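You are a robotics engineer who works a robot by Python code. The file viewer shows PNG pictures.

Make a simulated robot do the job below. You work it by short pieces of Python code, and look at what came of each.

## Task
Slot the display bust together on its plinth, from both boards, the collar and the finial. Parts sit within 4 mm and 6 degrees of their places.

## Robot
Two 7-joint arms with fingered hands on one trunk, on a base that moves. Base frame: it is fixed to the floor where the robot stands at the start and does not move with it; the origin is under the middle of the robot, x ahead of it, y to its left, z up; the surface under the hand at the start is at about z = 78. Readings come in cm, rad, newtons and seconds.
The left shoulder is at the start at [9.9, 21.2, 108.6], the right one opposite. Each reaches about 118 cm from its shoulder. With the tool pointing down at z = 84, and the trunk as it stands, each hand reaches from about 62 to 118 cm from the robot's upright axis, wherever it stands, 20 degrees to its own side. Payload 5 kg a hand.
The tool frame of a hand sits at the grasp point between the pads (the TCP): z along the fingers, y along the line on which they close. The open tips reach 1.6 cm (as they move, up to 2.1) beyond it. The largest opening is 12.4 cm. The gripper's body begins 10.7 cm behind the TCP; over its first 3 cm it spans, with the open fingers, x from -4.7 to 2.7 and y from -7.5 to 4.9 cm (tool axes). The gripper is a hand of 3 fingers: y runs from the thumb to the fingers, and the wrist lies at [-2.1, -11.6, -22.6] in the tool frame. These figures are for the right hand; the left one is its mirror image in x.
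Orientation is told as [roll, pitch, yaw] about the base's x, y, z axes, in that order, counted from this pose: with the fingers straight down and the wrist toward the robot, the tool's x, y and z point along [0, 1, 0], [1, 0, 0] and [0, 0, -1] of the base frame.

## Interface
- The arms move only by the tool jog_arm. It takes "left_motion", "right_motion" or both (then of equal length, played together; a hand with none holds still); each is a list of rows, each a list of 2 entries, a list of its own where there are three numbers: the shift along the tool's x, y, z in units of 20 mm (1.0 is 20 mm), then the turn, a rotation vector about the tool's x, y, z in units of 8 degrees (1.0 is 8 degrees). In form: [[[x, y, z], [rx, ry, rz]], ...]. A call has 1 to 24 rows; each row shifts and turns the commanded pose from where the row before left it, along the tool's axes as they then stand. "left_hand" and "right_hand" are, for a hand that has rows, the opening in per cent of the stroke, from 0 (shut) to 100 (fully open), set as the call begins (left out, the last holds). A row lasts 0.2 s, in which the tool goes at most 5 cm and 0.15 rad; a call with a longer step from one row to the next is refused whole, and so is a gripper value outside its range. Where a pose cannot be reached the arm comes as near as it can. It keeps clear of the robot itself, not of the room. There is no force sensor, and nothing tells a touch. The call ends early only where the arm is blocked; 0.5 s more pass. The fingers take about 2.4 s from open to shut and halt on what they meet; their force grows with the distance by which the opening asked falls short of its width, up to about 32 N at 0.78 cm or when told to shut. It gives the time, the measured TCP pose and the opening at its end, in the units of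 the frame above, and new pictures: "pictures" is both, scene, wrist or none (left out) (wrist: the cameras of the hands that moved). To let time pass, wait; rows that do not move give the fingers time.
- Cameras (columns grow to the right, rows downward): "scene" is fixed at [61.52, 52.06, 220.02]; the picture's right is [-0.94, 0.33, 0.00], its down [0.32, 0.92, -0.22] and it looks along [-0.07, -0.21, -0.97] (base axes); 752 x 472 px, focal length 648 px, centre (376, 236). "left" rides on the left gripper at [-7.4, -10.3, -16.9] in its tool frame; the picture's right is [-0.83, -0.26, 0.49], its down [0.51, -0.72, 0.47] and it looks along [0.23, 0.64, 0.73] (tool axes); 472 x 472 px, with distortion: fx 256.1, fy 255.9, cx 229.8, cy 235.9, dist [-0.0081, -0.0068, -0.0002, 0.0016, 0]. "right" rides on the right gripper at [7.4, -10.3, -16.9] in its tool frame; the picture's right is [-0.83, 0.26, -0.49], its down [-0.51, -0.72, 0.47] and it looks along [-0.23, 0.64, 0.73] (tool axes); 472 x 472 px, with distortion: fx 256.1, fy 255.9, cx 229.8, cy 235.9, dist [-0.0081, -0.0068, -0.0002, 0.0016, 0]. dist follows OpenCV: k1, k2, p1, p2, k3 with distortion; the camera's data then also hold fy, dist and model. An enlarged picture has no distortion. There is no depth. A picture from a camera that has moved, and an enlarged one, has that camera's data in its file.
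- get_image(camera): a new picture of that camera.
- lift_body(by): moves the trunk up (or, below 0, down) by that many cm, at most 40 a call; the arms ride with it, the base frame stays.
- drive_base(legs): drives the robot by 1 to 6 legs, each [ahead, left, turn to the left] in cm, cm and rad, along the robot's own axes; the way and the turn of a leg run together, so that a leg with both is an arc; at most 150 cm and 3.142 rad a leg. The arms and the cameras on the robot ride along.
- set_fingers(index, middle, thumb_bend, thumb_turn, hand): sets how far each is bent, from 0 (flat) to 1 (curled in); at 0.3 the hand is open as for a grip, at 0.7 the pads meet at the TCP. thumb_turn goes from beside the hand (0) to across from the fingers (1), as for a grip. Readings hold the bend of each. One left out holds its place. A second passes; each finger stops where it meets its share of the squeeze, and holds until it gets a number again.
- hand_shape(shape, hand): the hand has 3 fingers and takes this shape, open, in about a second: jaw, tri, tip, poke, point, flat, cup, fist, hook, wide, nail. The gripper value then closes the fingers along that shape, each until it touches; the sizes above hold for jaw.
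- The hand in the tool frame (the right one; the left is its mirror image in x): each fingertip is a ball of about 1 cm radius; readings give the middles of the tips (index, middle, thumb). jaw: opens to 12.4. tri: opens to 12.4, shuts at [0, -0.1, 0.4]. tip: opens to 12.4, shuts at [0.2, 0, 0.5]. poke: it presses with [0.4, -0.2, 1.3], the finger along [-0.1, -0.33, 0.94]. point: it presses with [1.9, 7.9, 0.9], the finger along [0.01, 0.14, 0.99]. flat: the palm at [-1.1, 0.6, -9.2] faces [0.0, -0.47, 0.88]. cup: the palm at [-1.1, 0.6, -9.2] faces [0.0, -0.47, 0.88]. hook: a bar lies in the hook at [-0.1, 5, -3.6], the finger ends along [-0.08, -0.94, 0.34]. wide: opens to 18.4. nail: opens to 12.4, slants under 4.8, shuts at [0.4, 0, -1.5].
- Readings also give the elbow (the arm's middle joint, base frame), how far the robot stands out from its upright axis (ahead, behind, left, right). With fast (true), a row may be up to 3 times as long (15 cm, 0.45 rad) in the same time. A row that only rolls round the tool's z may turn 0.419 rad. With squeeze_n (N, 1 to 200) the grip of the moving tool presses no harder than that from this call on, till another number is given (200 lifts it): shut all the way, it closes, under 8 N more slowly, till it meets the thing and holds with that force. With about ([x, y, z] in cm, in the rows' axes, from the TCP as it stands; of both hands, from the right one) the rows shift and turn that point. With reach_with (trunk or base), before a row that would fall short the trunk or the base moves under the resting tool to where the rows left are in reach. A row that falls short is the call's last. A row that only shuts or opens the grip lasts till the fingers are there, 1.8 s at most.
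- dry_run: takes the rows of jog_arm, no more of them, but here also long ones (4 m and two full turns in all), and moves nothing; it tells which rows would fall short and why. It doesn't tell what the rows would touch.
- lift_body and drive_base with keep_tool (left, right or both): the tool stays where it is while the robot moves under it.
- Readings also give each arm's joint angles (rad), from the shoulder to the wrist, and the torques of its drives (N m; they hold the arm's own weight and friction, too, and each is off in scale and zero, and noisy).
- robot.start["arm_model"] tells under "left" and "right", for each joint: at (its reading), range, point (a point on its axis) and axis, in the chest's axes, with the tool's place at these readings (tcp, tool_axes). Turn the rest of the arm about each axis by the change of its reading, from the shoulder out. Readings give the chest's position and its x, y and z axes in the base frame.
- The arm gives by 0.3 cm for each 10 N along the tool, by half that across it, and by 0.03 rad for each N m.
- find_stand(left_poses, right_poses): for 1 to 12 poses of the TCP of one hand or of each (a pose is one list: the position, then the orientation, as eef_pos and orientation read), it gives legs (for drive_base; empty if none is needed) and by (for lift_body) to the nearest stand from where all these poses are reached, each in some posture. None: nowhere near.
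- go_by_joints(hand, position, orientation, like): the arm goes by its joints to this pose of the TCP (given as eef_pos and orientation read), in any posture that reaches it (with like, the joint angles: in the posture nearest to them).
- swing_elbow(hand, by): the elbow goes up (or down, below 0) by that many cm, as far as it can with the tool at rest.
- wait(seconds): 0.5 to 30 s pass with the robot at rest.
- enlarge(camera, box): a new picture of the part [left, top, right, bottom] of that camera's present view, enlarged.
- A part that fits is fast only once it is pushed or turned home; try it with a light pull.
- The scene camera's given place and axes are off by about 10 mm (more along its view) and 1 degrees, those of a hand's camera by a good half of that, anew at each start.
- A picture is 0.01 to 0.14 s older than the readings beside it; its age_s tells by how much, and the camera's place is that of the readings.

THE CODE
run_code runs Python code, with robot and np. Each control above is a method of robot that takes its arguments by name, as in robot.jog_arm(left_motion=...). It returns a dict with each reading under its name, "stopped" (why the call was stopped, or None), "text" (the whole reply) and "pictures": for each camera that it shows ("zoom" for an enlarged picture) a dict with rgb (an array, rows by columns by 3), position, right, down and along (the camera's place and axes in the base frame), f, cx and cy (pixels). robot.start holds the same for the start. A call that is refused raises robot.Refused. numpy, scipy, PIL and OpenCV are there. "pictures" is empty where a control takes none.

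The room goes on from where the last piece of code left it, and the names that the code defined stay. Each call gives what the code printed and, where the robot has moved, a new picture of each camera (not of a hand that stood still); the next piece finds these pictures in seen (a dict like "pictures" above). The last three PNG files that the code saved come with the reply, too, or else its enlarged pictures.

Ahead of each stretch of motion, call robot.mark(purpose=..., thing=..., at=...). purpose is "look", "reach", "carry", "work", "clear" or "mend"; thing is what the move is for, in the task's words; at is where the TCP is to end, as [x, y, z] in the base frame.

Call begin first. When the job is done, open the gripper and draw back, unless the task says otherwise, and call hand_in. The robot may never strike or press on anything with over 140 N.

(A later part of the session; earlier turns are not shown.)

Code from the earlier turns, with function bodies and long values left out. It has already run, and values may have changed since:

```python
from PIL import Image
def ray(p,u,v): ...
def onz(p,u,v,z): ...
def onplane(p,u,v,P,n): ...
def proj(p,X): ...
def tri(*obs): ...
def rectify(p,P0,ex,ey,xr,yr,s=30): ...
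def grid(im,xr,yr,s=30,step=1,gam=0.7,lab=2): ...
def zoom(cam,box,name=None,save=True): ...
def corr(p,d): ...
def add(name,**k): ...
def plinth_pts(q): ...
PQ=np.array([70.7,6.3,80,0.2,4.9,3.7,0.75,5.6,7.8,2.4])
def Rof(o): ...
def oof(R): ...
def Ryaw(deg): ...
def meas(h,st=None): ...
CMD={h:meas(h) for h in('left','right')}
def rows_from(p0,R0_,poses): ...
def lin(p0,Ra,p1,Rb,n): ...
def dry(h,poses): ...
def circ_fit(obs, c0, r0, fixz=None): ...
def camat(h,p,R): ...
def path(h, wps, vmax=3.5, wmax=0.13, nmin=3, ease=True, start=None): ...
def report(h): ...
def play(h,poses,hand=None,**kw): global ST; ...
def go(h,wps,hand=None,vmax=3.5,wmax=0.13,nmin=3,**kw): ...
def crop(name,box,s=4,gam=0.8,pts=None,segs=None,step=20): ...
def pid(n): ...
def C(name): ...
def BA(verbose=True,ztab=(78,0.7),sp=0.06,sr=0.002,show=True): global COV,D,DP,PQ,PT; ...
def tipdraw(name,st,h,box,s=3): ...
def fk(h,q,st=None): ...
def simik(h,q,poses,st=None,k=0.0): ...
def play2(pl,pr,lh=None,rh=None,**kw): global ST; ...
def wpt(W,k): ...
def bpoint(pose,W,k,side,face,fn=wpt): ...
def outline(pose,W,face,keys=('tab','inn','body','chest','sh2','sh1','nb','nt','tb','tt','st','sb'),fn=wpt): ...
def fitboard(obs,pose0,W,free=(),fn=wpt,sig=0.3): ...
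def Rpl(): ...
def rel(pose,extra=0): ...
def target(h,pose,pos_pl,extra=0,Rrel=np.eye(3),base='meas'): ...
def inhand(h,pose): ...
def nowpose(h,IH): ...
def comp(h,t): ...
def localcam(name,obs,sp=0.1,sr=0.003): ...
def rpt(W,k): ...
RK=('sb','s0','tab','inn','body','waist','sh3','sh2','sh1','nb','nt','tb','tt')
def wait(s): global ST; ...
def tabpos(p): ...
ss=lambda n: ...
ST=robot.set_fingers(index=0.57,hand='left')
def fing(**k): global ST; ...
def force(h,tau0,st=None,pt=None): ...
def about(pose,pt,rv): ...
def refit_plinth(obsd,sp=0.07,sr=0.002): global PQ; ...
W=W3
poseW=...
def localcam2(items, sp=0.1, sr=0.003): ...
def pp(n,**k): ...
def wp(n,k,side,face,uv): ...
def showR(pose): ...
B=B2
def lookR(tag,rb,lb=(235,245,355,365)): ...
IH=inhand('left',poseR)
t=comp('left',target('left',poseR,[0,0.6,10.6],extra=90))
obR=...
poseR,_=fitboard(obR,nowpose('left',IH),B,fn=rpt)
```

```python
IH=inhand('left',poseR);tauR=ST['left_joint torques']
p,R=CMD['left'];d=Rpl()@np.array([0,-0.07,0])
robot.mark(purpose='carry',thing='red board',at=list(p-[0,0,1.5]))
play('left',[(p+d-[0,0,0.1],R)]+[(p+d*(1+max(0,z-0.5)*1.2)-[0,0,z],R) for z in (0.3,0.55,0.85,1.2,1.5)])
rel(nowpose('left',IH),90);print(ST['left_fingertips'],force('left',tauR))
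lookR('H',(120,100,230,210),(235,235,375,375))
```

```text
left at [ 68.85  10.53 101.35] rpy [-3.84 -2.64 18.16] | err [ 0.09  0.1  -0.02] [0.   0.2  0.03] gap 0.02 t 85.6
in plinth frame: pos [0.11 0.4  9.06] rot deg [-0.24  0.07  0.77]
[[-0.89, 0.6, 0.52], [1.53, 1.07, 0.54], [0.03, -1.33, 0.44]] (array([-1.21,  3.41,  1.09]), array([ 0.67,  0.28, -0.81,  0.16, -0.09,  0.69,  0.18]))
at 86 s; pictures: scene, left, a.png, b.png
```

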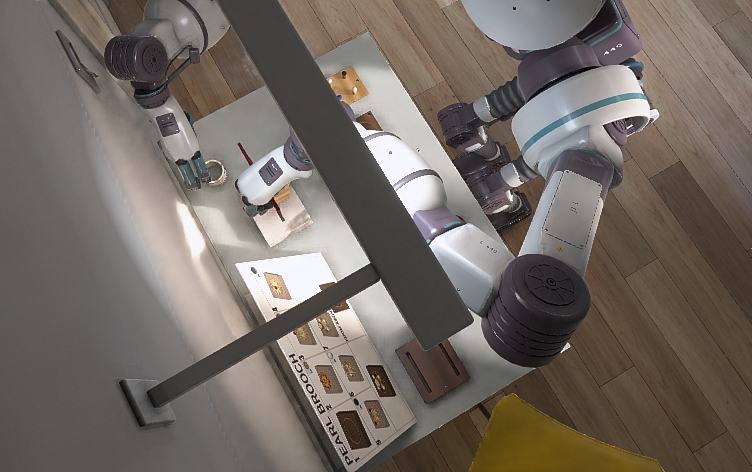

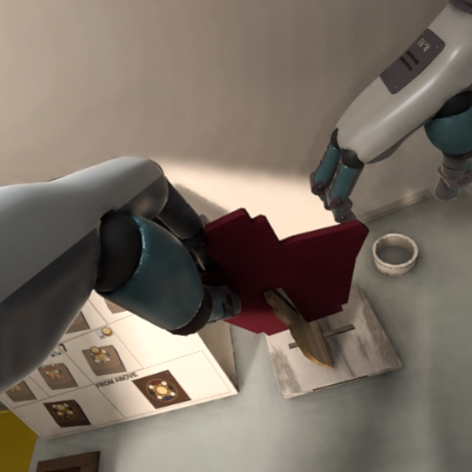

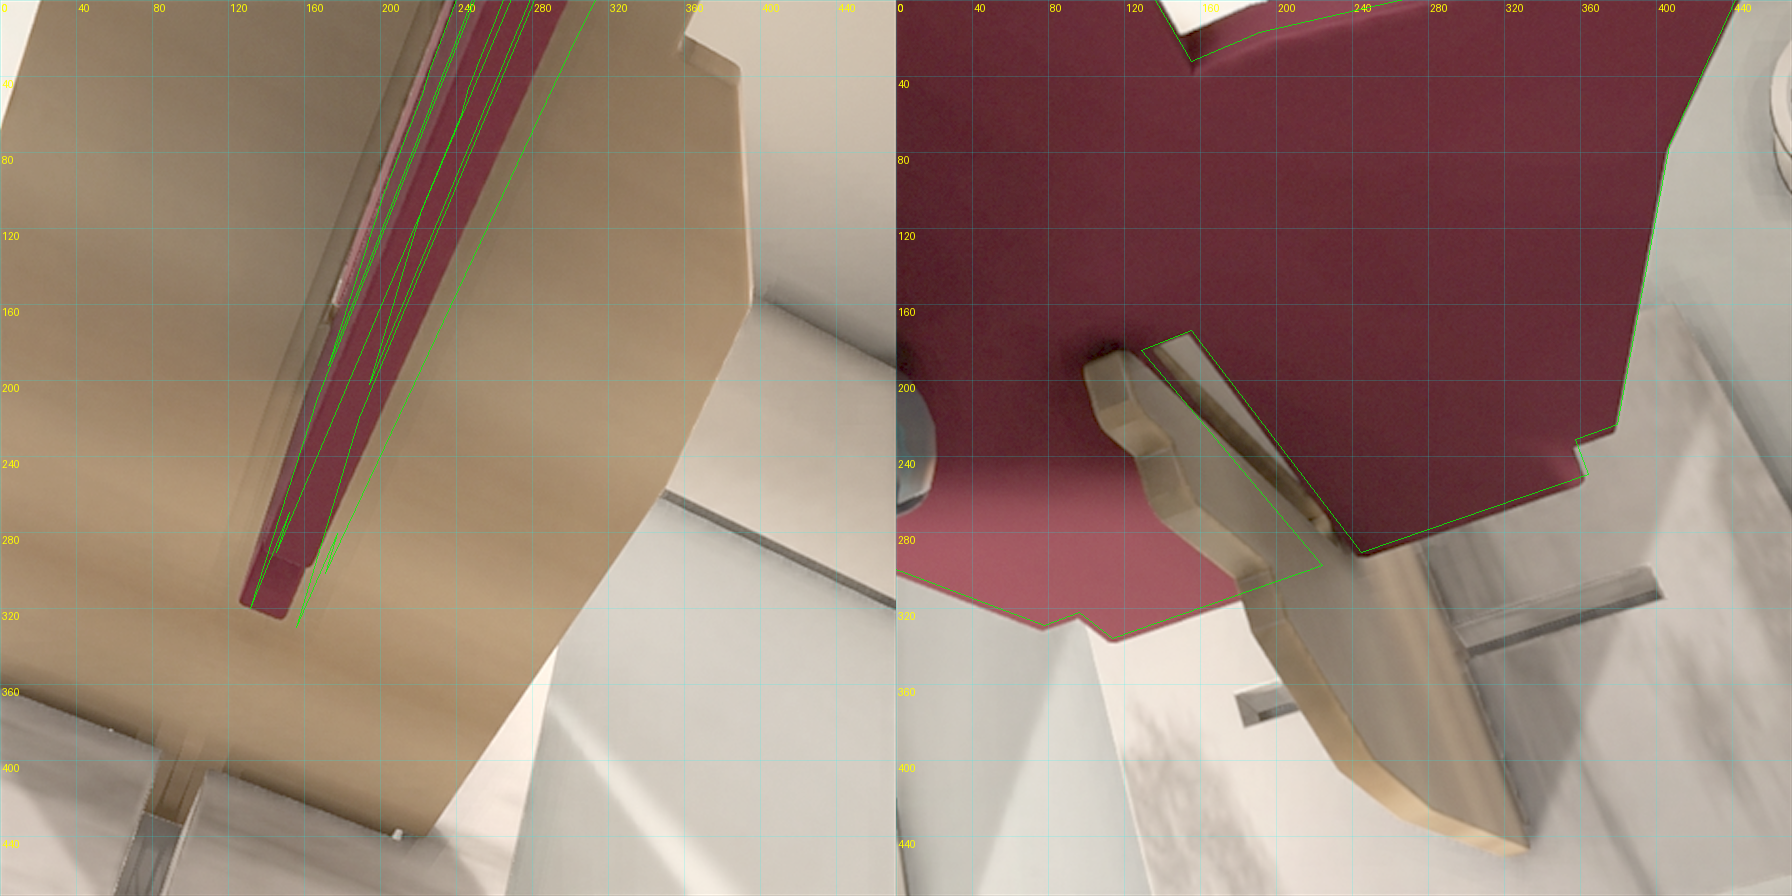

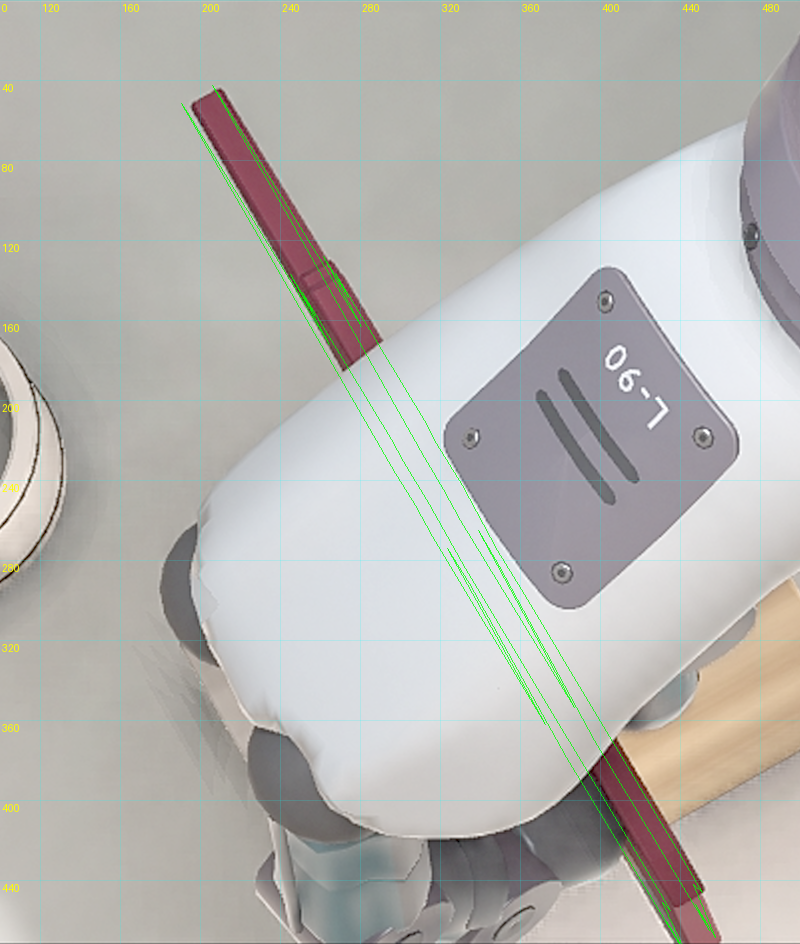

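```python
poseR=nowpose('left',IH);poseR[:3]+=Rpl()@np.array([-0.08,0.0,0])
IH=inhand('left',poseR)
t1=comp('left',target('left',poseR,[0,0.05,7.5],extra=90));t=comp('left',target('left',poseR,[0,0.0,2.1],extra=90))
robot.mark(purpose='carry',thing='red board',at=list(t[0]))
go('left',[t1,t],vmax=0.9)
rel(nowpose('left',IH),90);print(ST['left_fingertips'],force('left',tauR))
lookR('I',(105,145,195,235),(235,235,375,375))
```

```text
left at [68.82 10.   94.44] rpy [-3.72 -2.64 17.53] | err [-0.05  0.01  0.02] [-0.13  0.26  0.18] gap 0.02 t 88.1
in plinth frame: pos [-0.16 -0.09  2.15] rot deg [-0.12  0.08  0.15]
[[-0.89, 0.6, 0.52], [1.53, 1.07, 0.54], [0.03, -1.33, 0.44]] (array([-6.82,  5.45,  4.69]), array([ 0.73,  0.2 , -0.97,  0.49, -0.95,  0.79,  0.33]))
at 88 s; pictures: scene, left, a.png, b.png
```

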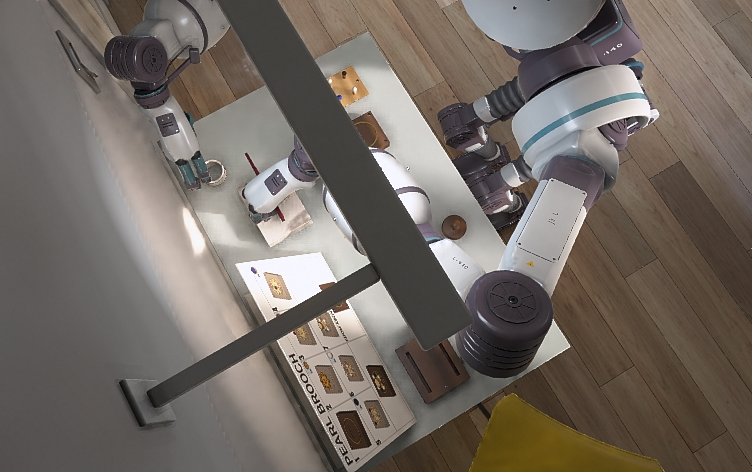

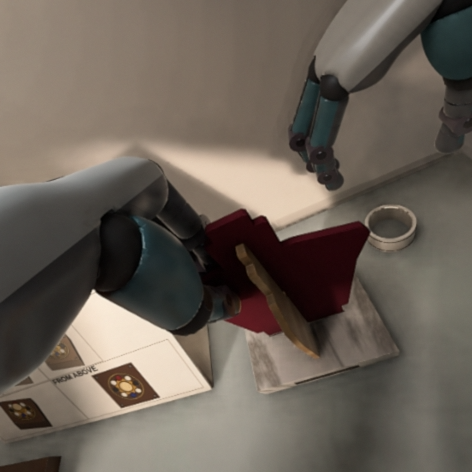

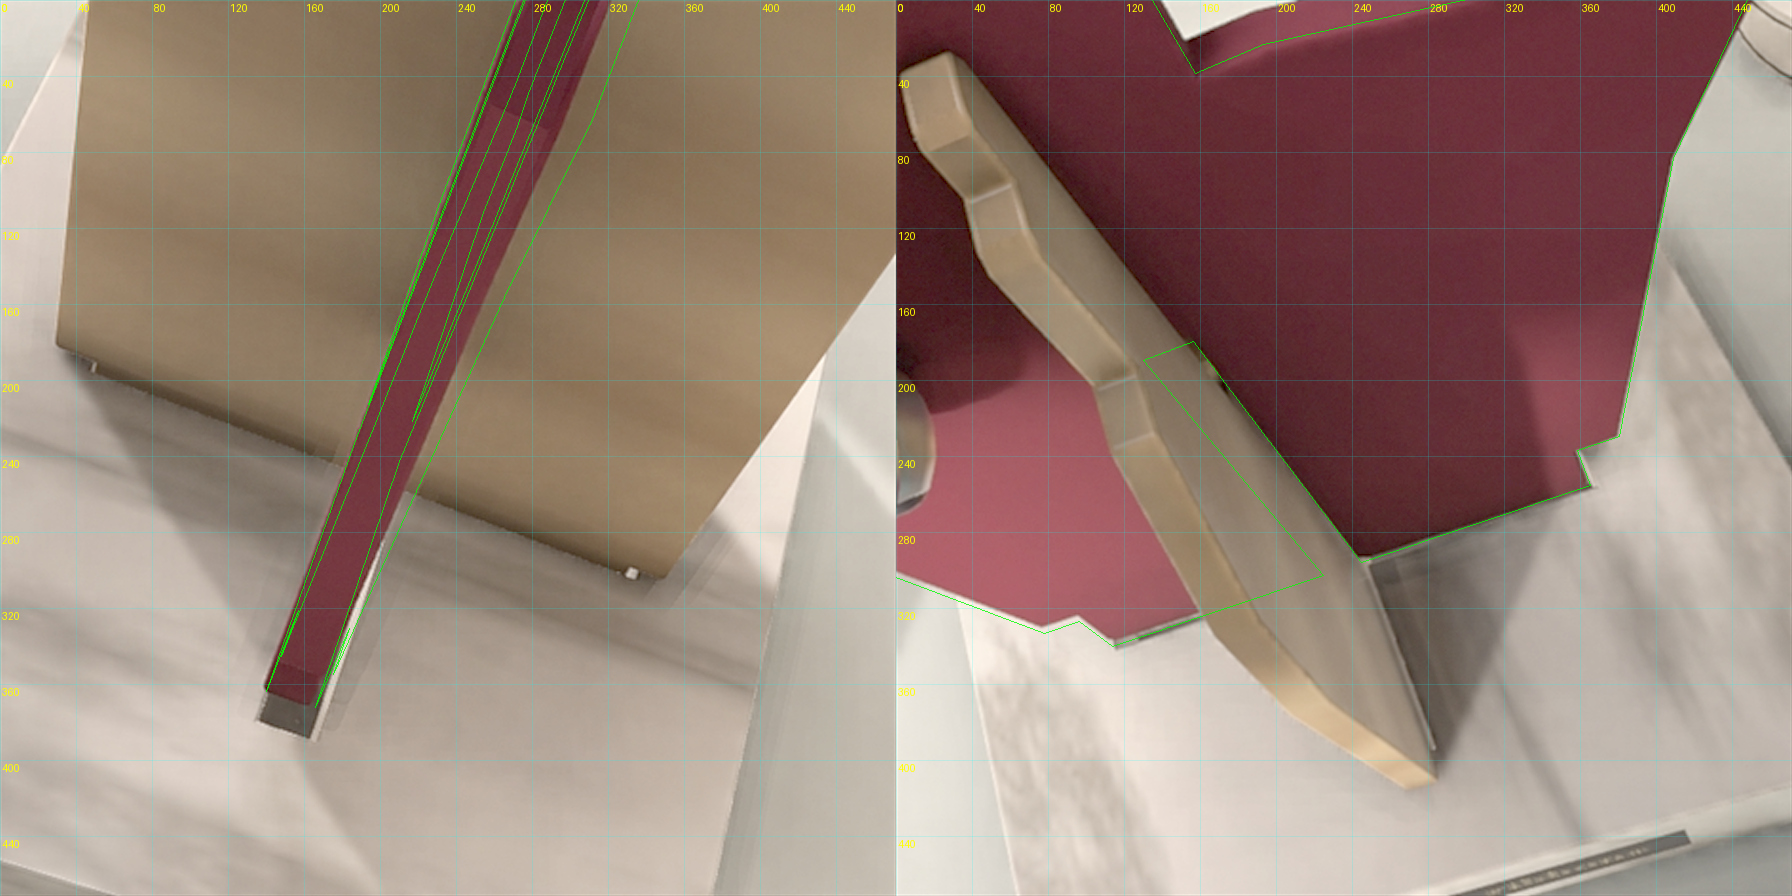

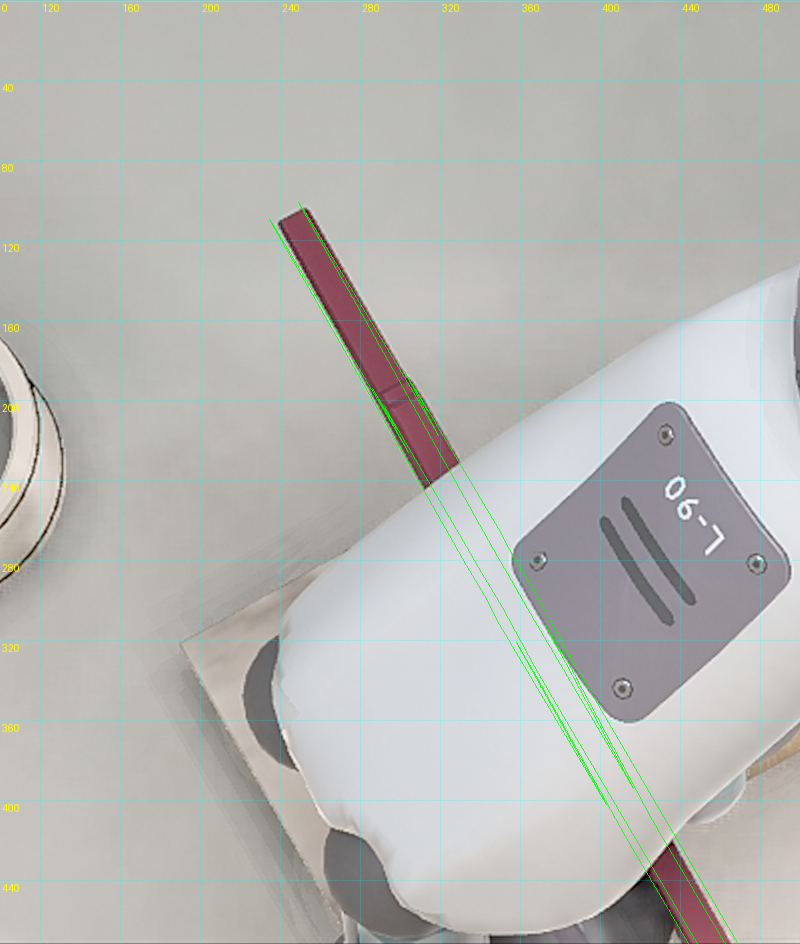

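```python
zoom('left',[250,290,330,370],'I7',save=False);zoom('left',[285,275,365,355],'I8',save=False);zoom('right',[95,175,175,255],'I9',save=False)
Image.fromarray(np.hstack([crop('I7',(50,180,250,330),3,gam=0.5,step=10),crop('I8',(200,110,400,260),3,gam=0.5,step=10),crop('I9',(160,150,310,300),3,gam=0.5,step=10)])).save('a.png')
```

```text
at 88 s; pictures: a.png
```

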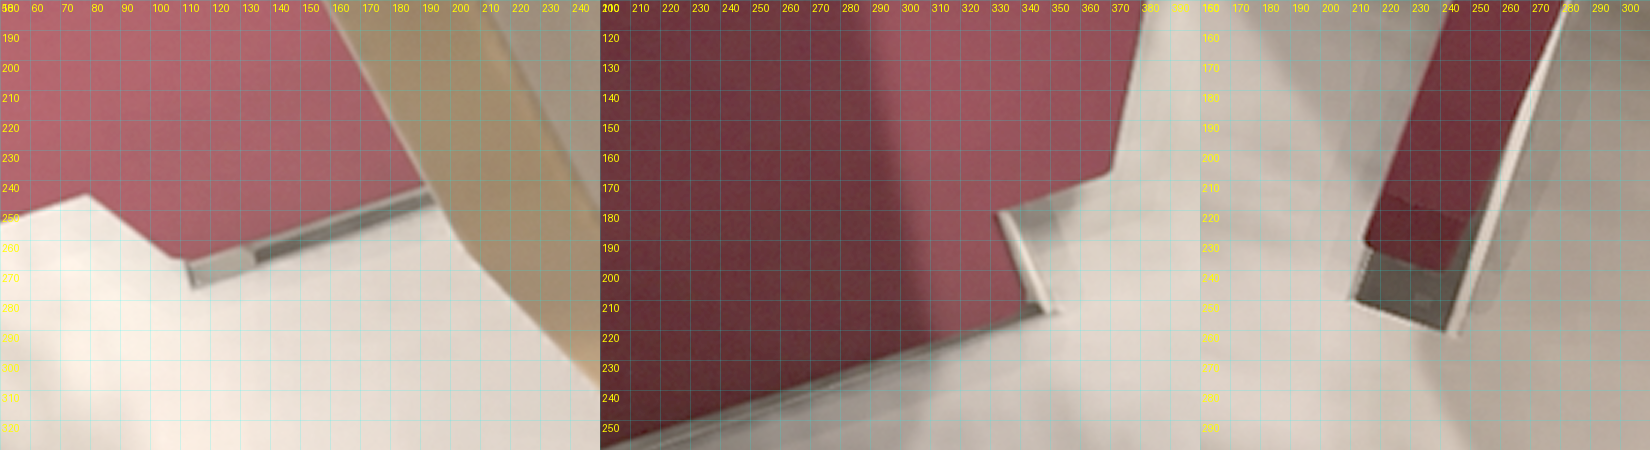

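```python
localcam2(pp('I7',Lpn=(113.5,277))+pp('I8',Lmn=(354,215)))
localcam2(pp('I9',Lmn=(209,250.5),Lmf=(247,262.5)))
obR=[('I9','tab',-1,1,(213.5,232)),('I9','tab',-1,-1,(242,242)),('I9','body',-1,1,(220,213)),('I9','body',-1,-1,(250,224)),('I7','tab',1,1,(110,268.5)),('I7','inn',1,1,(79,244)),('I8','tab',-1,1,(345,212)),('I8','inn',-1,1,(332.5,180)),('I8','body',-1,1,(370.5,167.5)),('I5','nb',-1,1,(158,38)),('I6','sh3',-1,-1,(238,111)),('I6','sh3',-1,1,(254,103))]
poseR,_=fitboard(obR,nowpose('left',IH),B,fn=rpt);rel(poseR,90);showR(poseR)
```

```text
I7 [-0.05  0.02  0.03] [ 0.02 -0.06  0.13] res 0.4035548619453948
I9 [ 0.05 -0.05  0.02] [0.08 0.09 0.04] res 0.473843272554177
rms 0.9169773745205404 []
sd [0.01 0.01 0.02 0.13 0.12 0.14]
in plinth frame: pos [-0.09  0.03  2.17] rot deg [ 0.06 -0.07 -0.59]
tab [-0.13 -4.43  0.43] mouth [-0.09 -0.33  0.44]
tab [-0.04  4.49  0.44] mouth [-0.08  0.39  0.44]
at 88 s; pictures: none, as the robot has not moved
```

```python
IH=inhand('left',poseR);tauR=ST['left_joint torques']
t=comp('left',target('left',poseR,[0.02,0.0,2.0],extra=90));print(t[0]-CMD['left'][0])
robot.mark(purpose='carry',thing='red board',at=list(t[0]-[0,0,0.75]))
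play('left',lin(*CMD['left'],*t,2)+[(t[0]-[0,0,z],t[1]) for z in (0.2,0.45,0.75)])
rel(nowpose('left',IH),90);print(ST['left_fingertips'],force('left',tauR))
zoom('left',[235,235,375,375],'J5',save=False);zoom('right',[95,175,175,255],'J9',save=False)
Image.fromarray(np.hstack([crop('J5',(0,0,472,472),1.8,gam=0.5,step=40),crop('J9',(0,0,472,472),1.8,gam=0.5,step=40)])).save('a.png')
```

```text
[ 0.08  0.   -0.17]
left at [68.98 10.12 93.61] rpy [-3.67 -2.52 18.11] | err [0.03 0.13 0.11] [-0.04  0.33  0.16] gap 0.02 t 89.5
in plinth frame: pos [0.11 0.12 1.34] rot deg [ 0.1   0.05 -0.02]
[[-0.89, 0.6, 0.52], [1.53, 1.07, 0.54], [0.03, -1.33, 0.44]] (array([-0.91,  0.51, -0.89]), array([-0.38, -0.44,  0.38,  0.25, -0.59,  0.02,  0.11]))
at 89 s; pictures: scene, left, a.png
```

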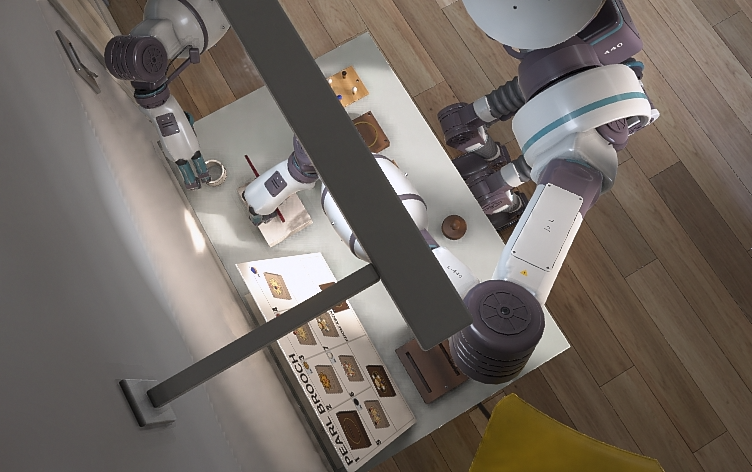

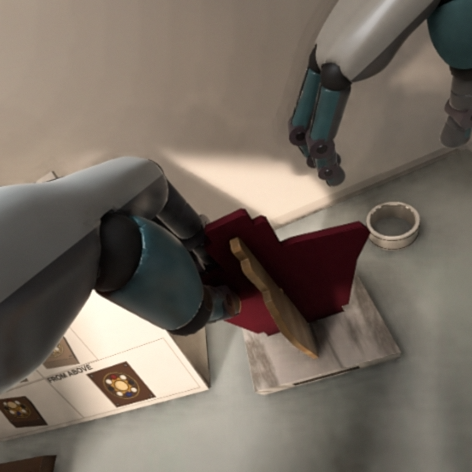

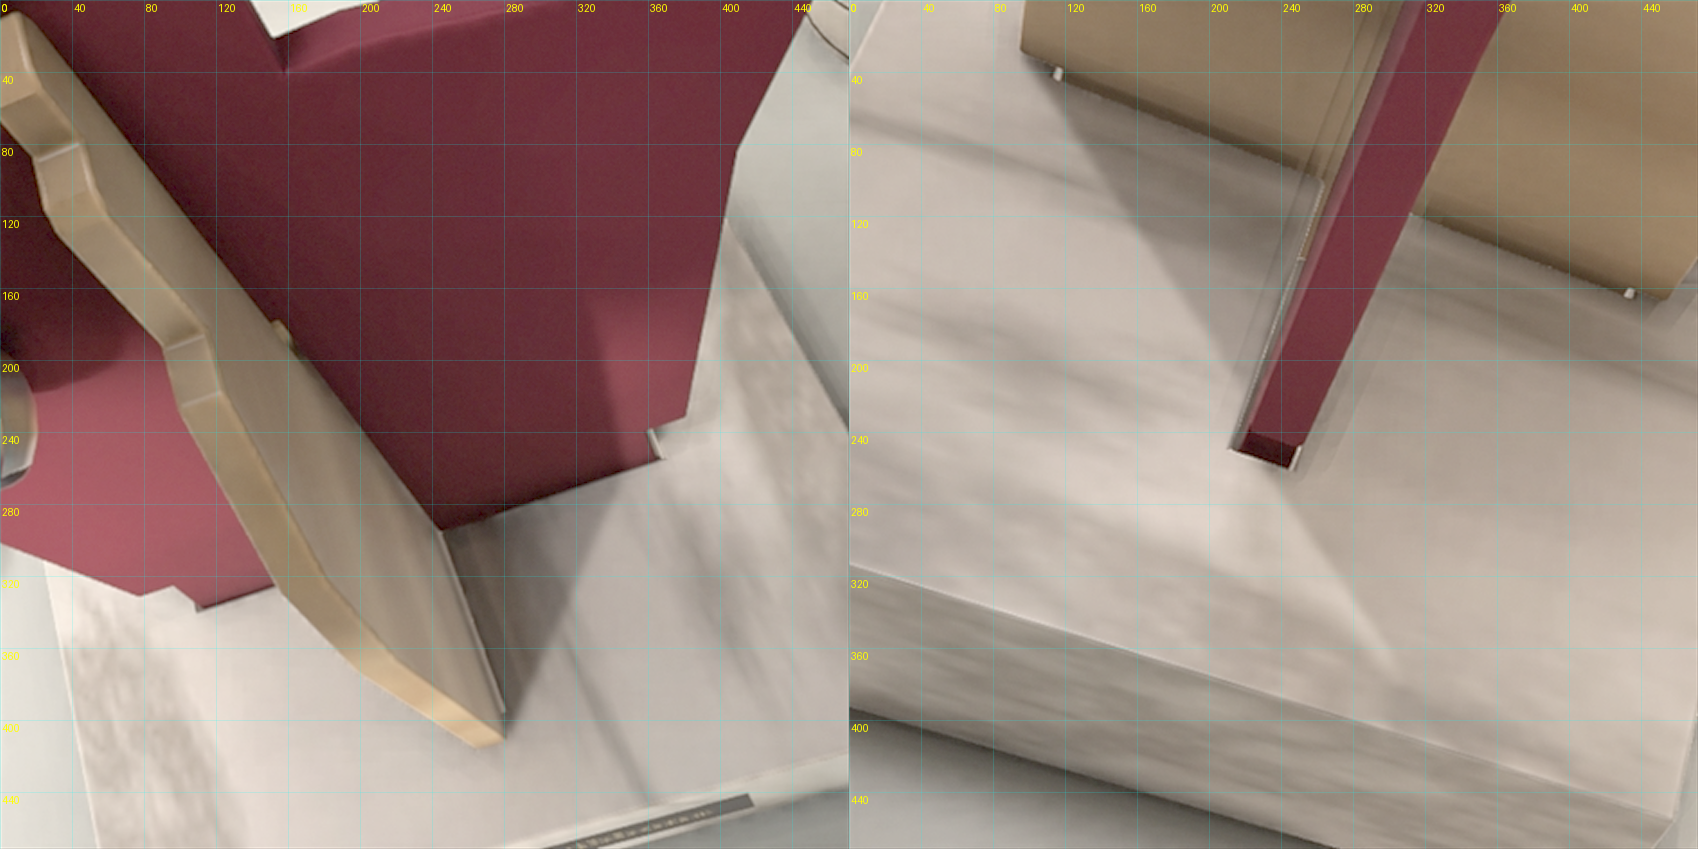

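```python
p,R=CMD['left'];d=Rpl()@np.array([-0.07,-0.08,0])
robot.mark(purpose='work',thing='red board',at=list(p-[0,0,1.35]))
play('left',[(p+d*min(1,z)-[0,0,z],R) for z in (0.35,0.75,1.15,1.45,1.7,1.8)])
rel(nowpose('left',IH),90);print(ST['left_fingertips'],force('left',tauR))
zoom('left',[190,190,380,380],'J5',save=False);zoom('right',[95,175,175,255],'J9',save=False);zoom('right',[140,20,260,140],'J8',save=False)
Image.fromarray(np.hstack([crop('J5',(0,0,472,472),1.4,gam=0.5,step=0),crop('J9',(0,0,472,472),1.4,gam=0.5,step=0),crop('J8',(0,0,472,472),1.4,gam=0.5,step=0)])).save('a.png')
```

```text
left at [68.97  9.88 92.11] rpy [-3.9  -2.69 18.11] | err [ 0.07 -0.02  0.41] [-0.21  0.1   0.15] gap 0.01 t 90.9
in plinth frame: pos [ 0.09 -0.15 -0.15] rot deg [-0.11 -0.14 -0.03]
[[-0.89, 0.6, 0.52], [1.48, 0.94, 0.39], [0.03, -1.33, 0.44]] (array([-5.13,  3.63, -6.03]), array([ 0.08, -0.56, -0.21,  0.42, -0.76,  0.88,  0.34]))
at 91 s; pictures: scene, left, a.png
```

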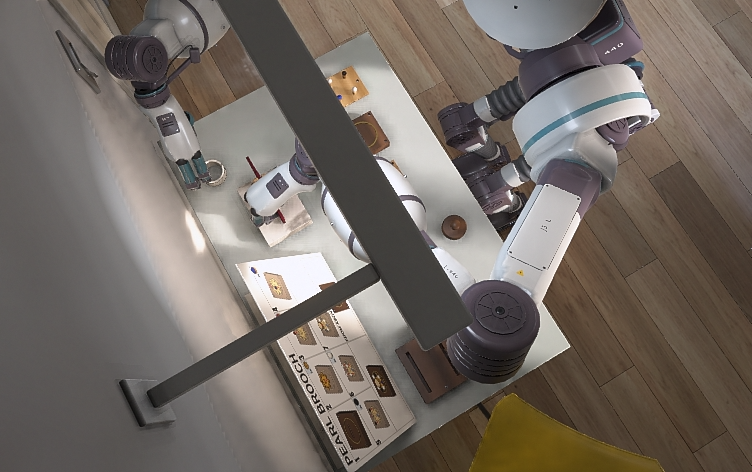

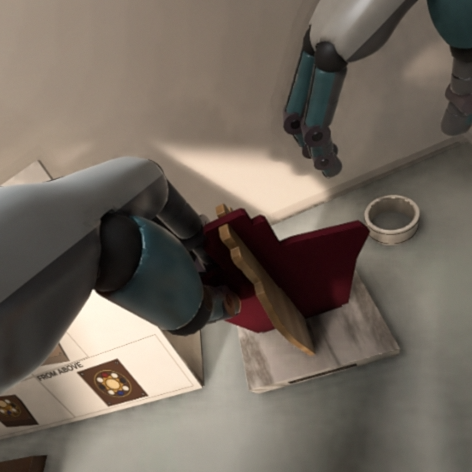

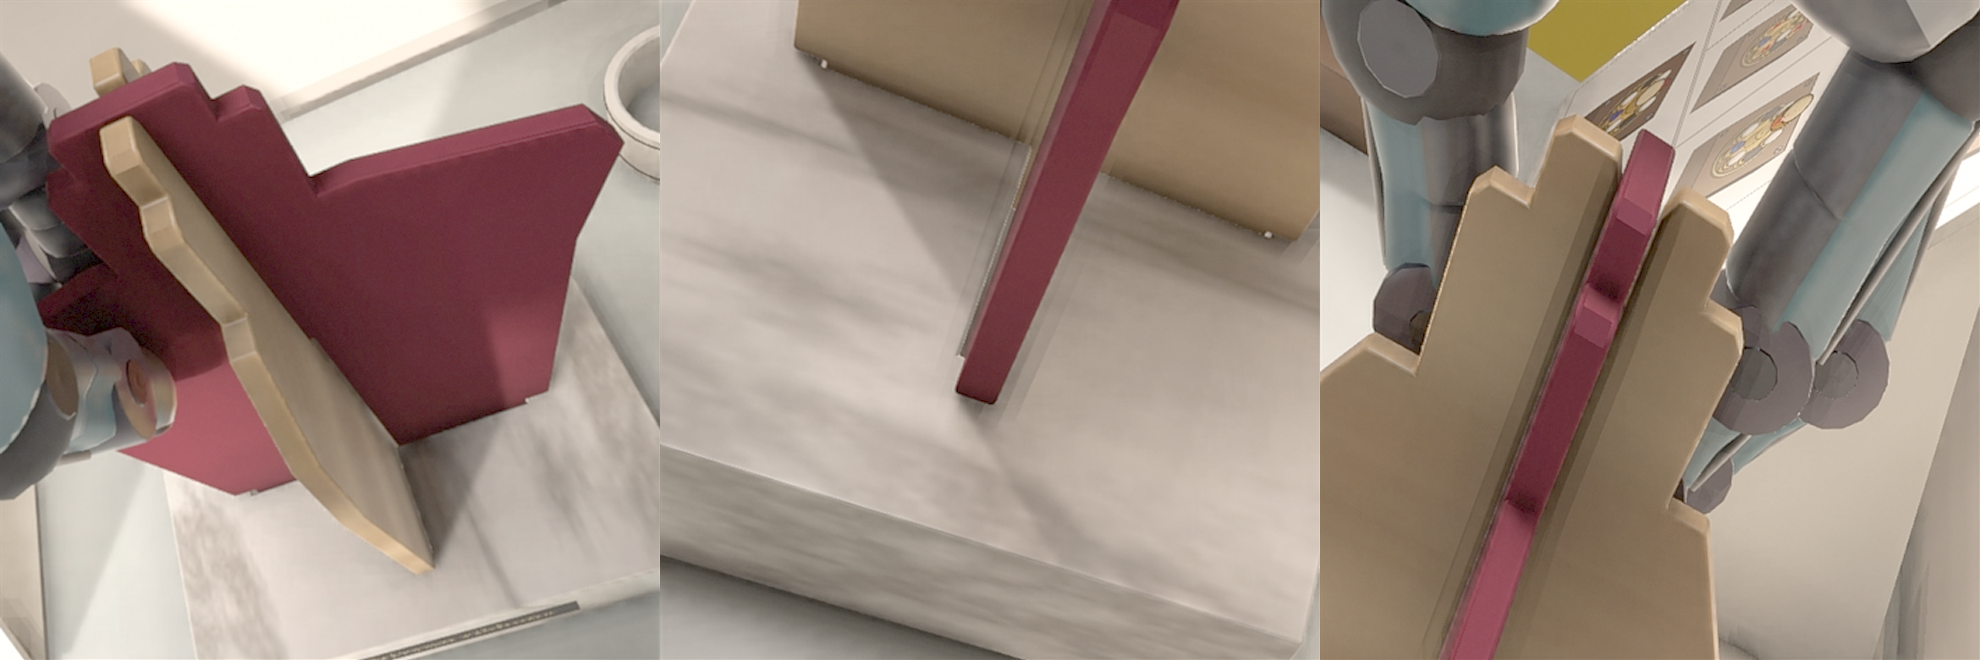

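```python
c=C('z6')
for z in (79,80,81): print(z,circ_fit([('z6',[(373,117),(281,208),(467,205),(375,297),(310,140),(440,268)])],[34,25,z],2.7,fixz=z)[0])
print('bottom',circ_fit([('z6',[(269,222),(285,277),(325,307),(370,316),(420,301)])],[34,25,78],2.7,fixz=77.9)[0])
for z in (82,84,86): print('knob',z,onz(c,378,195,z),41/c['f']*(220-z)/0.97)
def P6(p,yaw): return list(map(float,p))+[0,0,float(np.deg2rad(yaw))]
for yw in (-45,-60,-75,-90,-110):
    r=robot.find_stand(left_poses=[P6([33.8,25.0,83],yw),P6([33.8,25.0,92],yw),P6([69.5,6.2,104],-50),P6([69.5,6.2,108],-50)],right_poses=[P6([81.3,-5.9,79.5],88),P6([69.5,6.2,103],70),P6([69.5,6.2,96],70)])
    print(yw,r['text'])
```

```text
79 [32.8  23.85 79.    2.64]
80 [33.   24.05 80.    2.62]
81 [33.2  24.25 81.    2.6 ]
bottom [33.03 24.03 78.    2.74]
knob 82 [33.17 24.19 82.  ] 1.1435440893039621
knob 84 [33.58 24.59 84.  ] 1.1269709865604265
knob 86 [33.99 24.99 86.  ] 1.1103978838168906
-45 legs: [[0.0, -15.0, 0.0]]
by: -20.0
-60 legs: [[0.0, -15.0, 0.0]]
by: -10.0
-75 legs: [[0.0, -7.5, 0.0], [0.0, 0.0, 0.262]]
by: 0.0
-90 legs: [[0.0, 0.0, 0.262]]
by: 10.0
-110 legs: [[0.0, 0.0, 0.262]]
by: 0.0
at 91 s; pictures: scene
```

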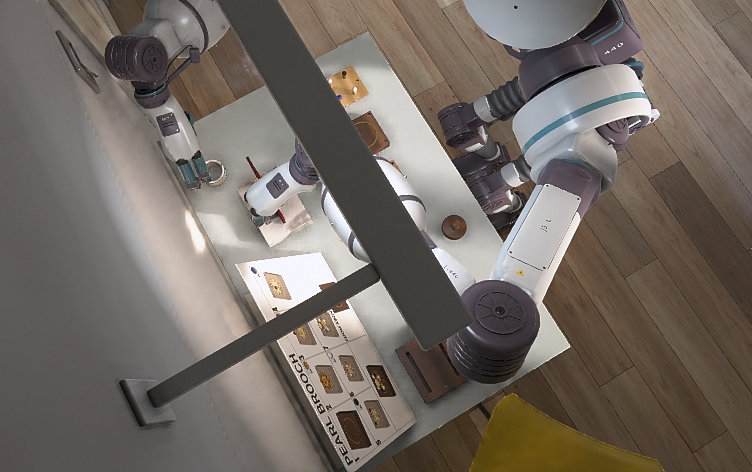

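```python
def P6R(p,R): return list(map(float,p))+list(map(float,oof(R)))
def Rt(yaw,pitch=0,roll=0): return Rof(np.deg2rad([roll,pitch,yaw]))
F=np.array([33.03,24.03,82.5])
for h,yaws in (('right',(20,45,70,90,110,135)),('left',(-60,-75,-90,-110,-130,-150))):
  for pt in (0,-15,-30,15):
    out=[]
    for yw in yaws:
        r=robot.find_stand(**{h+'_poses':[P6R(F,Rt(yw,pt)),P6R(F+[0,0,8],Rt(yw,pt))]})
        out.append((yw,r.get('legs'),r.get('by')))
    print(h,pt,out)
```

```text
right 0 [(20, [[-7.5, 0.0, 0.0]], 0.0), (45, [], 10.0), (70, [], 10.0), (90, [], 0.0), (110, [], 0.0), (135, [], 0.0)]
right -15 [(20, [], 20.0), (45, [], 10.0), (70, [], 10.0), (90, [], 0.0), (110, [], 0.0), (135, [], 0.0)]
right -30 [(20, [], 20.0), (45, [], 20.0), (70, [[-7.5, 0.0, 0.0]], 0.0), (90, [], 10.0), (110, [], 0.0), (135, [], 0.0)]
right 15 [(20, [], 10.0), (45, [], 10.0), (70, [], 0.0), (90, [], 0.0), (110, [], 0.0), (135, [], 0.0)]
left 0 [(-60, [[-15.0, 0.0, 0.0]], 0.0), (-75, [[-7.5, -7.5, 0.0]], 0.0), (-90, [[-7.5, 0.0, 0.0]], 0.0), (-110, [[-7.5, 0.0, 0.0]], 0.0), (-130, [], 10.0), (-150, [], 10.0)]
left -15 [(-60, [[-7.5, -7.5, 0.0]], 0.0), (-75, [], 20.0), (-90, [[0.0, -7.5, 0.0]], 0.0), (-110, [], 0.0), (-130, [], 0.0), (-150, [], 0.0)]
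left -30 [(-60, [], 20.0), (-75, [[0.0, -7.5, 0.0]], 0.0), (-90, [], 10.0), (-110, [], 0.0), (-130, [], 0.0), (-150, [], 0.0)]
left 15 [(-60, [[-15.0, 0.0, 0.0]], 0.0), (-75, [[-15.0, 0.0, 0.0]], 0.0), (-90, [[-7.5, -7.5, 0.0]], 0.0), (-110, [[-7.5, -7.5, 0.0]], 0.0), (-130, [[-7.5, 0.0, 0.0]], 0.0), (-150, [[-7.5, 0.0, 0.0]], 0.0)]
at 91 s; pictures: scene
```

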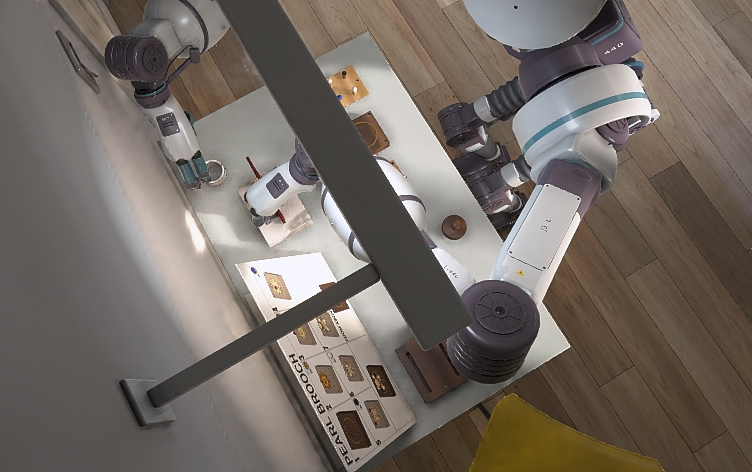

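```python
p,R=CMD['left']
robot.mark(purpose='clear',thing='red board',at=list(p+[0,0,2]))
play('left',[(p+[0,0,z],R) for z in (0.25,0.35,0.35,0.35,0.8,2.0)],hand=30)
print(ST['left_fingertips'])
zoom('left',[190,190,380,380],'K5',save=False);zoom('right',[95,175,175,255],'K9',save=False);zoom('right',[140,20,260,140],'K8',save=False)
Image.fromarray(np.hstack([crop('K5',(0,0,472,472),1.2,gam=0.5,step=0),crop('K9',(0,0,472,472),1.2,gam=0.5,step=0),crop('K8',(0,0,472,472),1.2,gam=0.5,step=0)])).save('a.png')
```

```text
left at [68.92  9.89 93.75] rpy [-3.84 -2.58 18.11] | err [ 0.02 -0.01  0.05] [-0.19  0.22  0.16] gap 3.72 t 92.6
[[-0.76, 2.75, 0.49], [1.63, 2.81, 0.47], [0.0, -2.87, 0.28]]
at 93 s; pictures: scene, left, a.png
```

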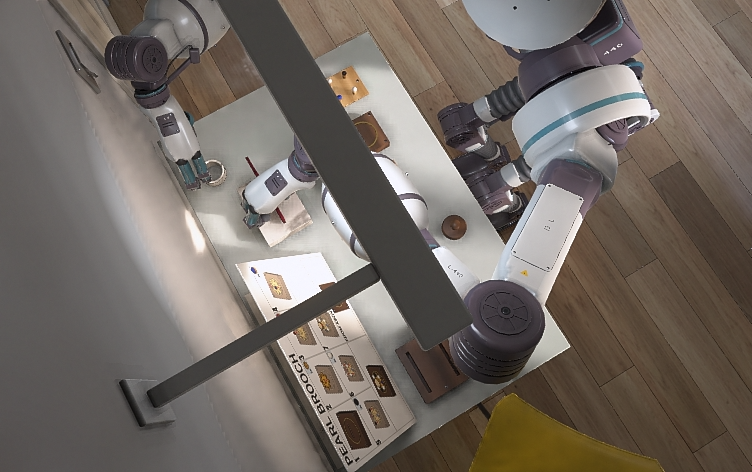

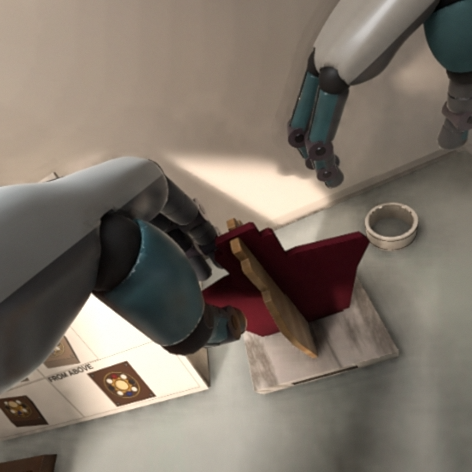

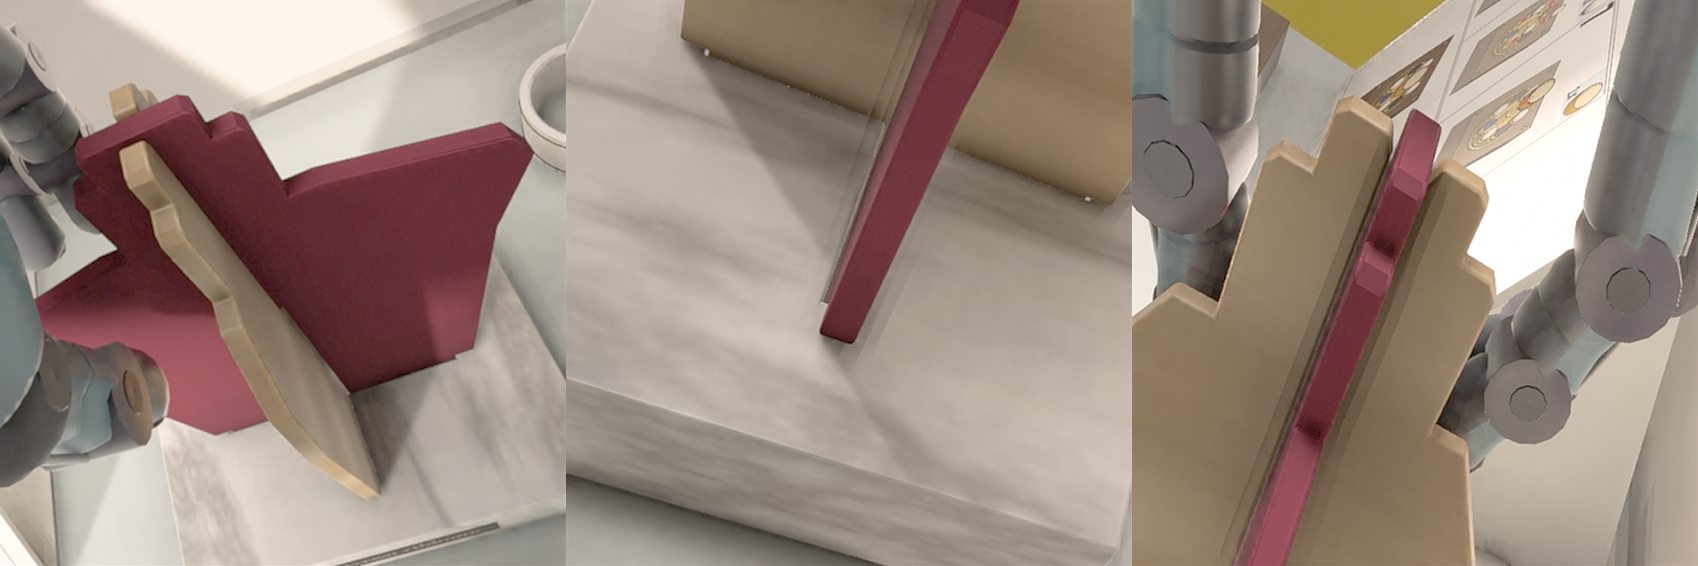

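```python
neck=PQ[:3]+[0,0,17]
for pos,R in (([60,30,103],Rt(-50)),([60,29,100],Rt(-45,-15)),([60,28,100],Rt(-35,-15))):
    c=camat('left',pos,R);print(c['position'],np.linalg.norm(c['position']-neck),proj(c,[neck,neck+[0,0,6],PQ[:3],[33,24,80]]).round().tolist())
obsL=([60,29,102],Rt(-42,-10))
p,R=CMD['left']
wps=[(p+[0,0.6,5.0],R),([63.5,17,102.5],Rt(-3,-5)),obsL]
ps=path('left',wps,vmax=3);print(len(ps),robot.dry_run(left_motion=rows_from(*CMD['left'],ps))['text'])
for (q,P),(pp_,_) in list(zip(simik('left',ST['left_joint angles'],ps),ps))[::2]: print(pp_,'elbow',P[3],q)
robot.mark(purpose='clear',thing='red board',at=obsL[0])
play('left',ps)
print(ST['left_elbow'])
zoom('scene',[205,150,330,229],'L1');zoom('right',[140,270,225,355],'L2');
```

```text
[ 47.73  33.2  120.08] 41.17132499590195 [[247.0, 137.0], [227.0, 103.0], [285.0, 201.0], [584.0, 358.0]]
[ 44.62  33.99 113.82] 40.55681082513818 [[269.0, 154.0], [248.0, 119.0], [311.0, 229.0], [632.0, 424.0]]
[ 43.99  30.24 113.82] 38.50264710775104 [[292.0, 148.0], [272.0, 108.0], [332.0, 228.0], [453.0, 382.0]]
12 every row is in reach
left fingertips at the last pose, as now bent (base frame): [[61.6, 26.6, 102.1], [63.2, 28.4, 102.1], [57.9, 30.9, 101.3]]
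[68.9  10.08 95.24] elbow [ 42.35  50.05 129.18] [-0.33  2.43  1.08  2.21  1.18 -1.33  1.87]
[67.78 11.85 99.46] elbow [ 39.16  52.63 130.16] [-0.26  2.36  1.11  2.23  1.24 -1.32  1.72]
[ 64.49  15.83 101.79] elbow [ 33.26  58.36 128.12] [-0.19  2.19  1.11  2.31  1.26 -1.24  1.43]
[ 62.61  20.05 102.37] elbow [ 27.08  63.59 123.22] [-0.17  1.99  1.1   2.34  1.32 -1.1   1.06]
[ 61.35  24.36 102.19] elbow [ 21.31  66.94 117.63] [-0.16  1.81  1.09  2.32  1.48 -0.98  0.6 ]
[ 60.25  28.14 102.04] elbow [ 17.38  68.32 113.7 ] [-0.17  1.69  1.1   2.26  1.72 -0.94  0.15]
left at [ 59.98  29.05 102.15] rpy [  0.11 -10.37 -41.94] | err [-0.02  0.05  0.15] [-0.16 -0.35  0.08] gap 3.76 t 95.5
[16.38, 68.66, 112.92]
at 95 s; pictures: scene, left, L1.png, L2.png
```

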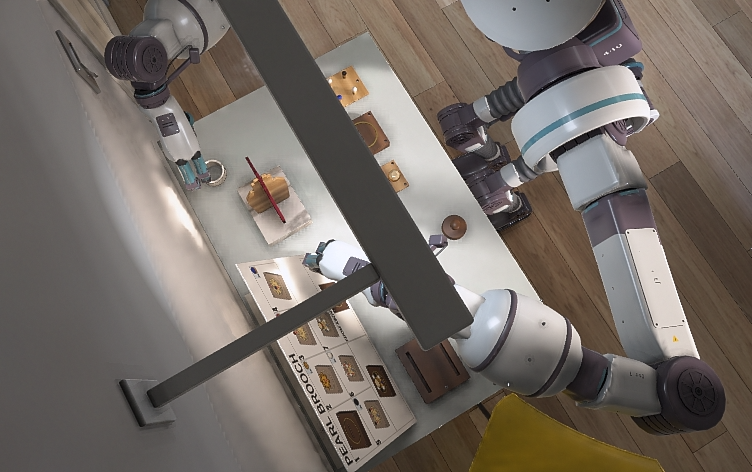

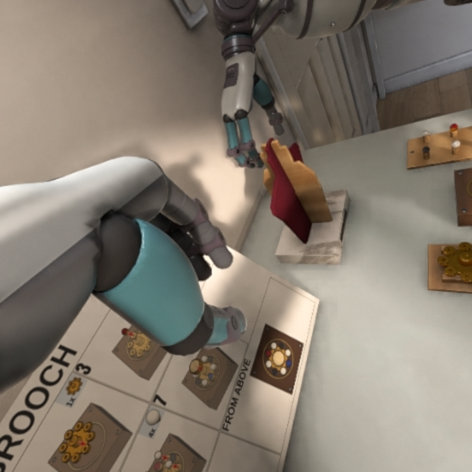

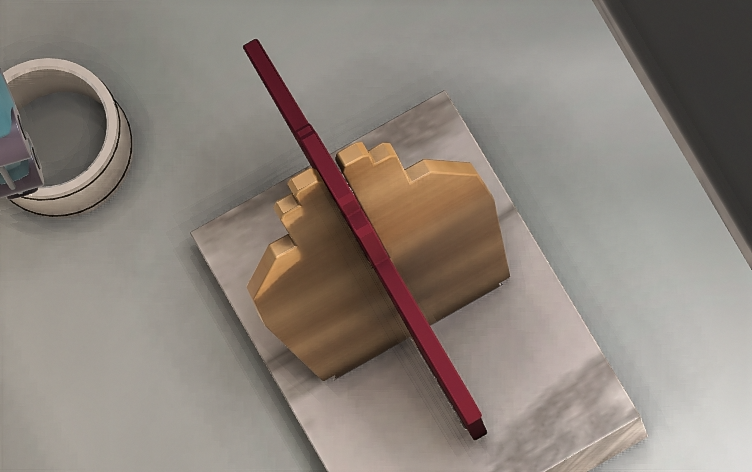

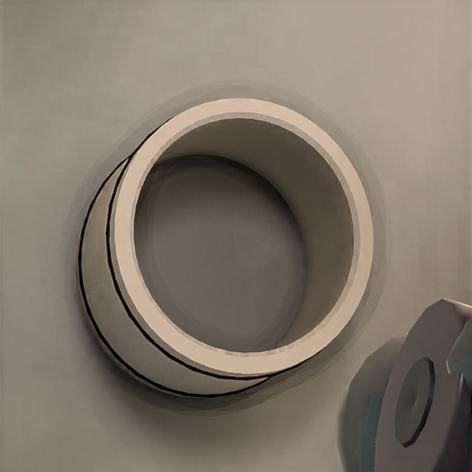

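```python
zoom('right',[65,130,205,270],'L9',save=False);zoom('right',[140,20,260,140],'L8',save=False);zoom('left',[235,115,385,275],'L5',save=False);zoom('left',[240,115,320,195],'L6',save=False)
print('outer top',circ_fit([('p5',[(374,148),(301,219),(448,218),(375,288),(322,169),(427,169)]),('L2',[(238,97),(373,236),(247,374),(111,234),(148,137),(334,136),(337,331),(149,332)]),('D8',[(374.5,38.5),(324,79),(431.5,87.5)]),('p3',[(228,142),(319,230),(243,313),(153,222)])],[81,-6,81],2.8))
ci,e=circ_fit([('p5',[(374,160),(312,219),(436,218),(375,277)]),('L2',[(240,118),(354,236),(246,352),(134,234)]),('p3',[(228,154),(307,230),(243,298),(167,222)])],[81,-6,81],2.3);print('inner top',ci,e)
print('inner bottom',circ_fit([('p5',[(385,182),(345,200),(425,197),(331,230)]),('L2',[(195,155),(303,255),(260,180)])],[81,-6,78],2.3))
def circ(c,r,n=48,Rm=np.eye(3)):
    a=np.linspace(0,2*np.pi,n+1);return np.array(c)+(np.c_[r*np.cos(a),r*np.sin(a),0*a])@Rm.T
poseW=np.r_[PQ[:3],0,0,PQ[3]];poseR=np.r_[PQ[:3],0,0,PQ[3]+np.pi/2]
sg=[outline(poseW,W,1),outline(poseW,W,-1),outline(poseR,B,1,RK,rpt),outline(poseR,B,-1,RK,rpt)]
Image.fromarray(np.hstack([crop('L8',(0,0,472,472),1.8,gam=0.6,segs=sg,step=40),crop('L6',(0,0,472,472),1.8,gam=0.6,segs=sg,step=40)])).save('a.png')
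Image.fromarray(np.hstack([crop('L1',(180,0,652,472),1.8,gam=0.6,segs=sg,step=40),crop('L5',(0,0,472,472),1.8,gam=0.6,segs=sg,pts=list(plinth_pts(PQ).values()),step=40)])).save('b.png')
```

```text
outer top (array([80.41, -5.96, 80.46,  2.79]), np.float64(0.0731988225861313))
inner top [80.44 -5.97 80.41  2.35] 0.05287511258841526
inner bottom (array([80.43, -6.04, 78.28,  2.14]), np.float64(0.11823586484628645))
at 95 s; pictures: a.png, b.png
```

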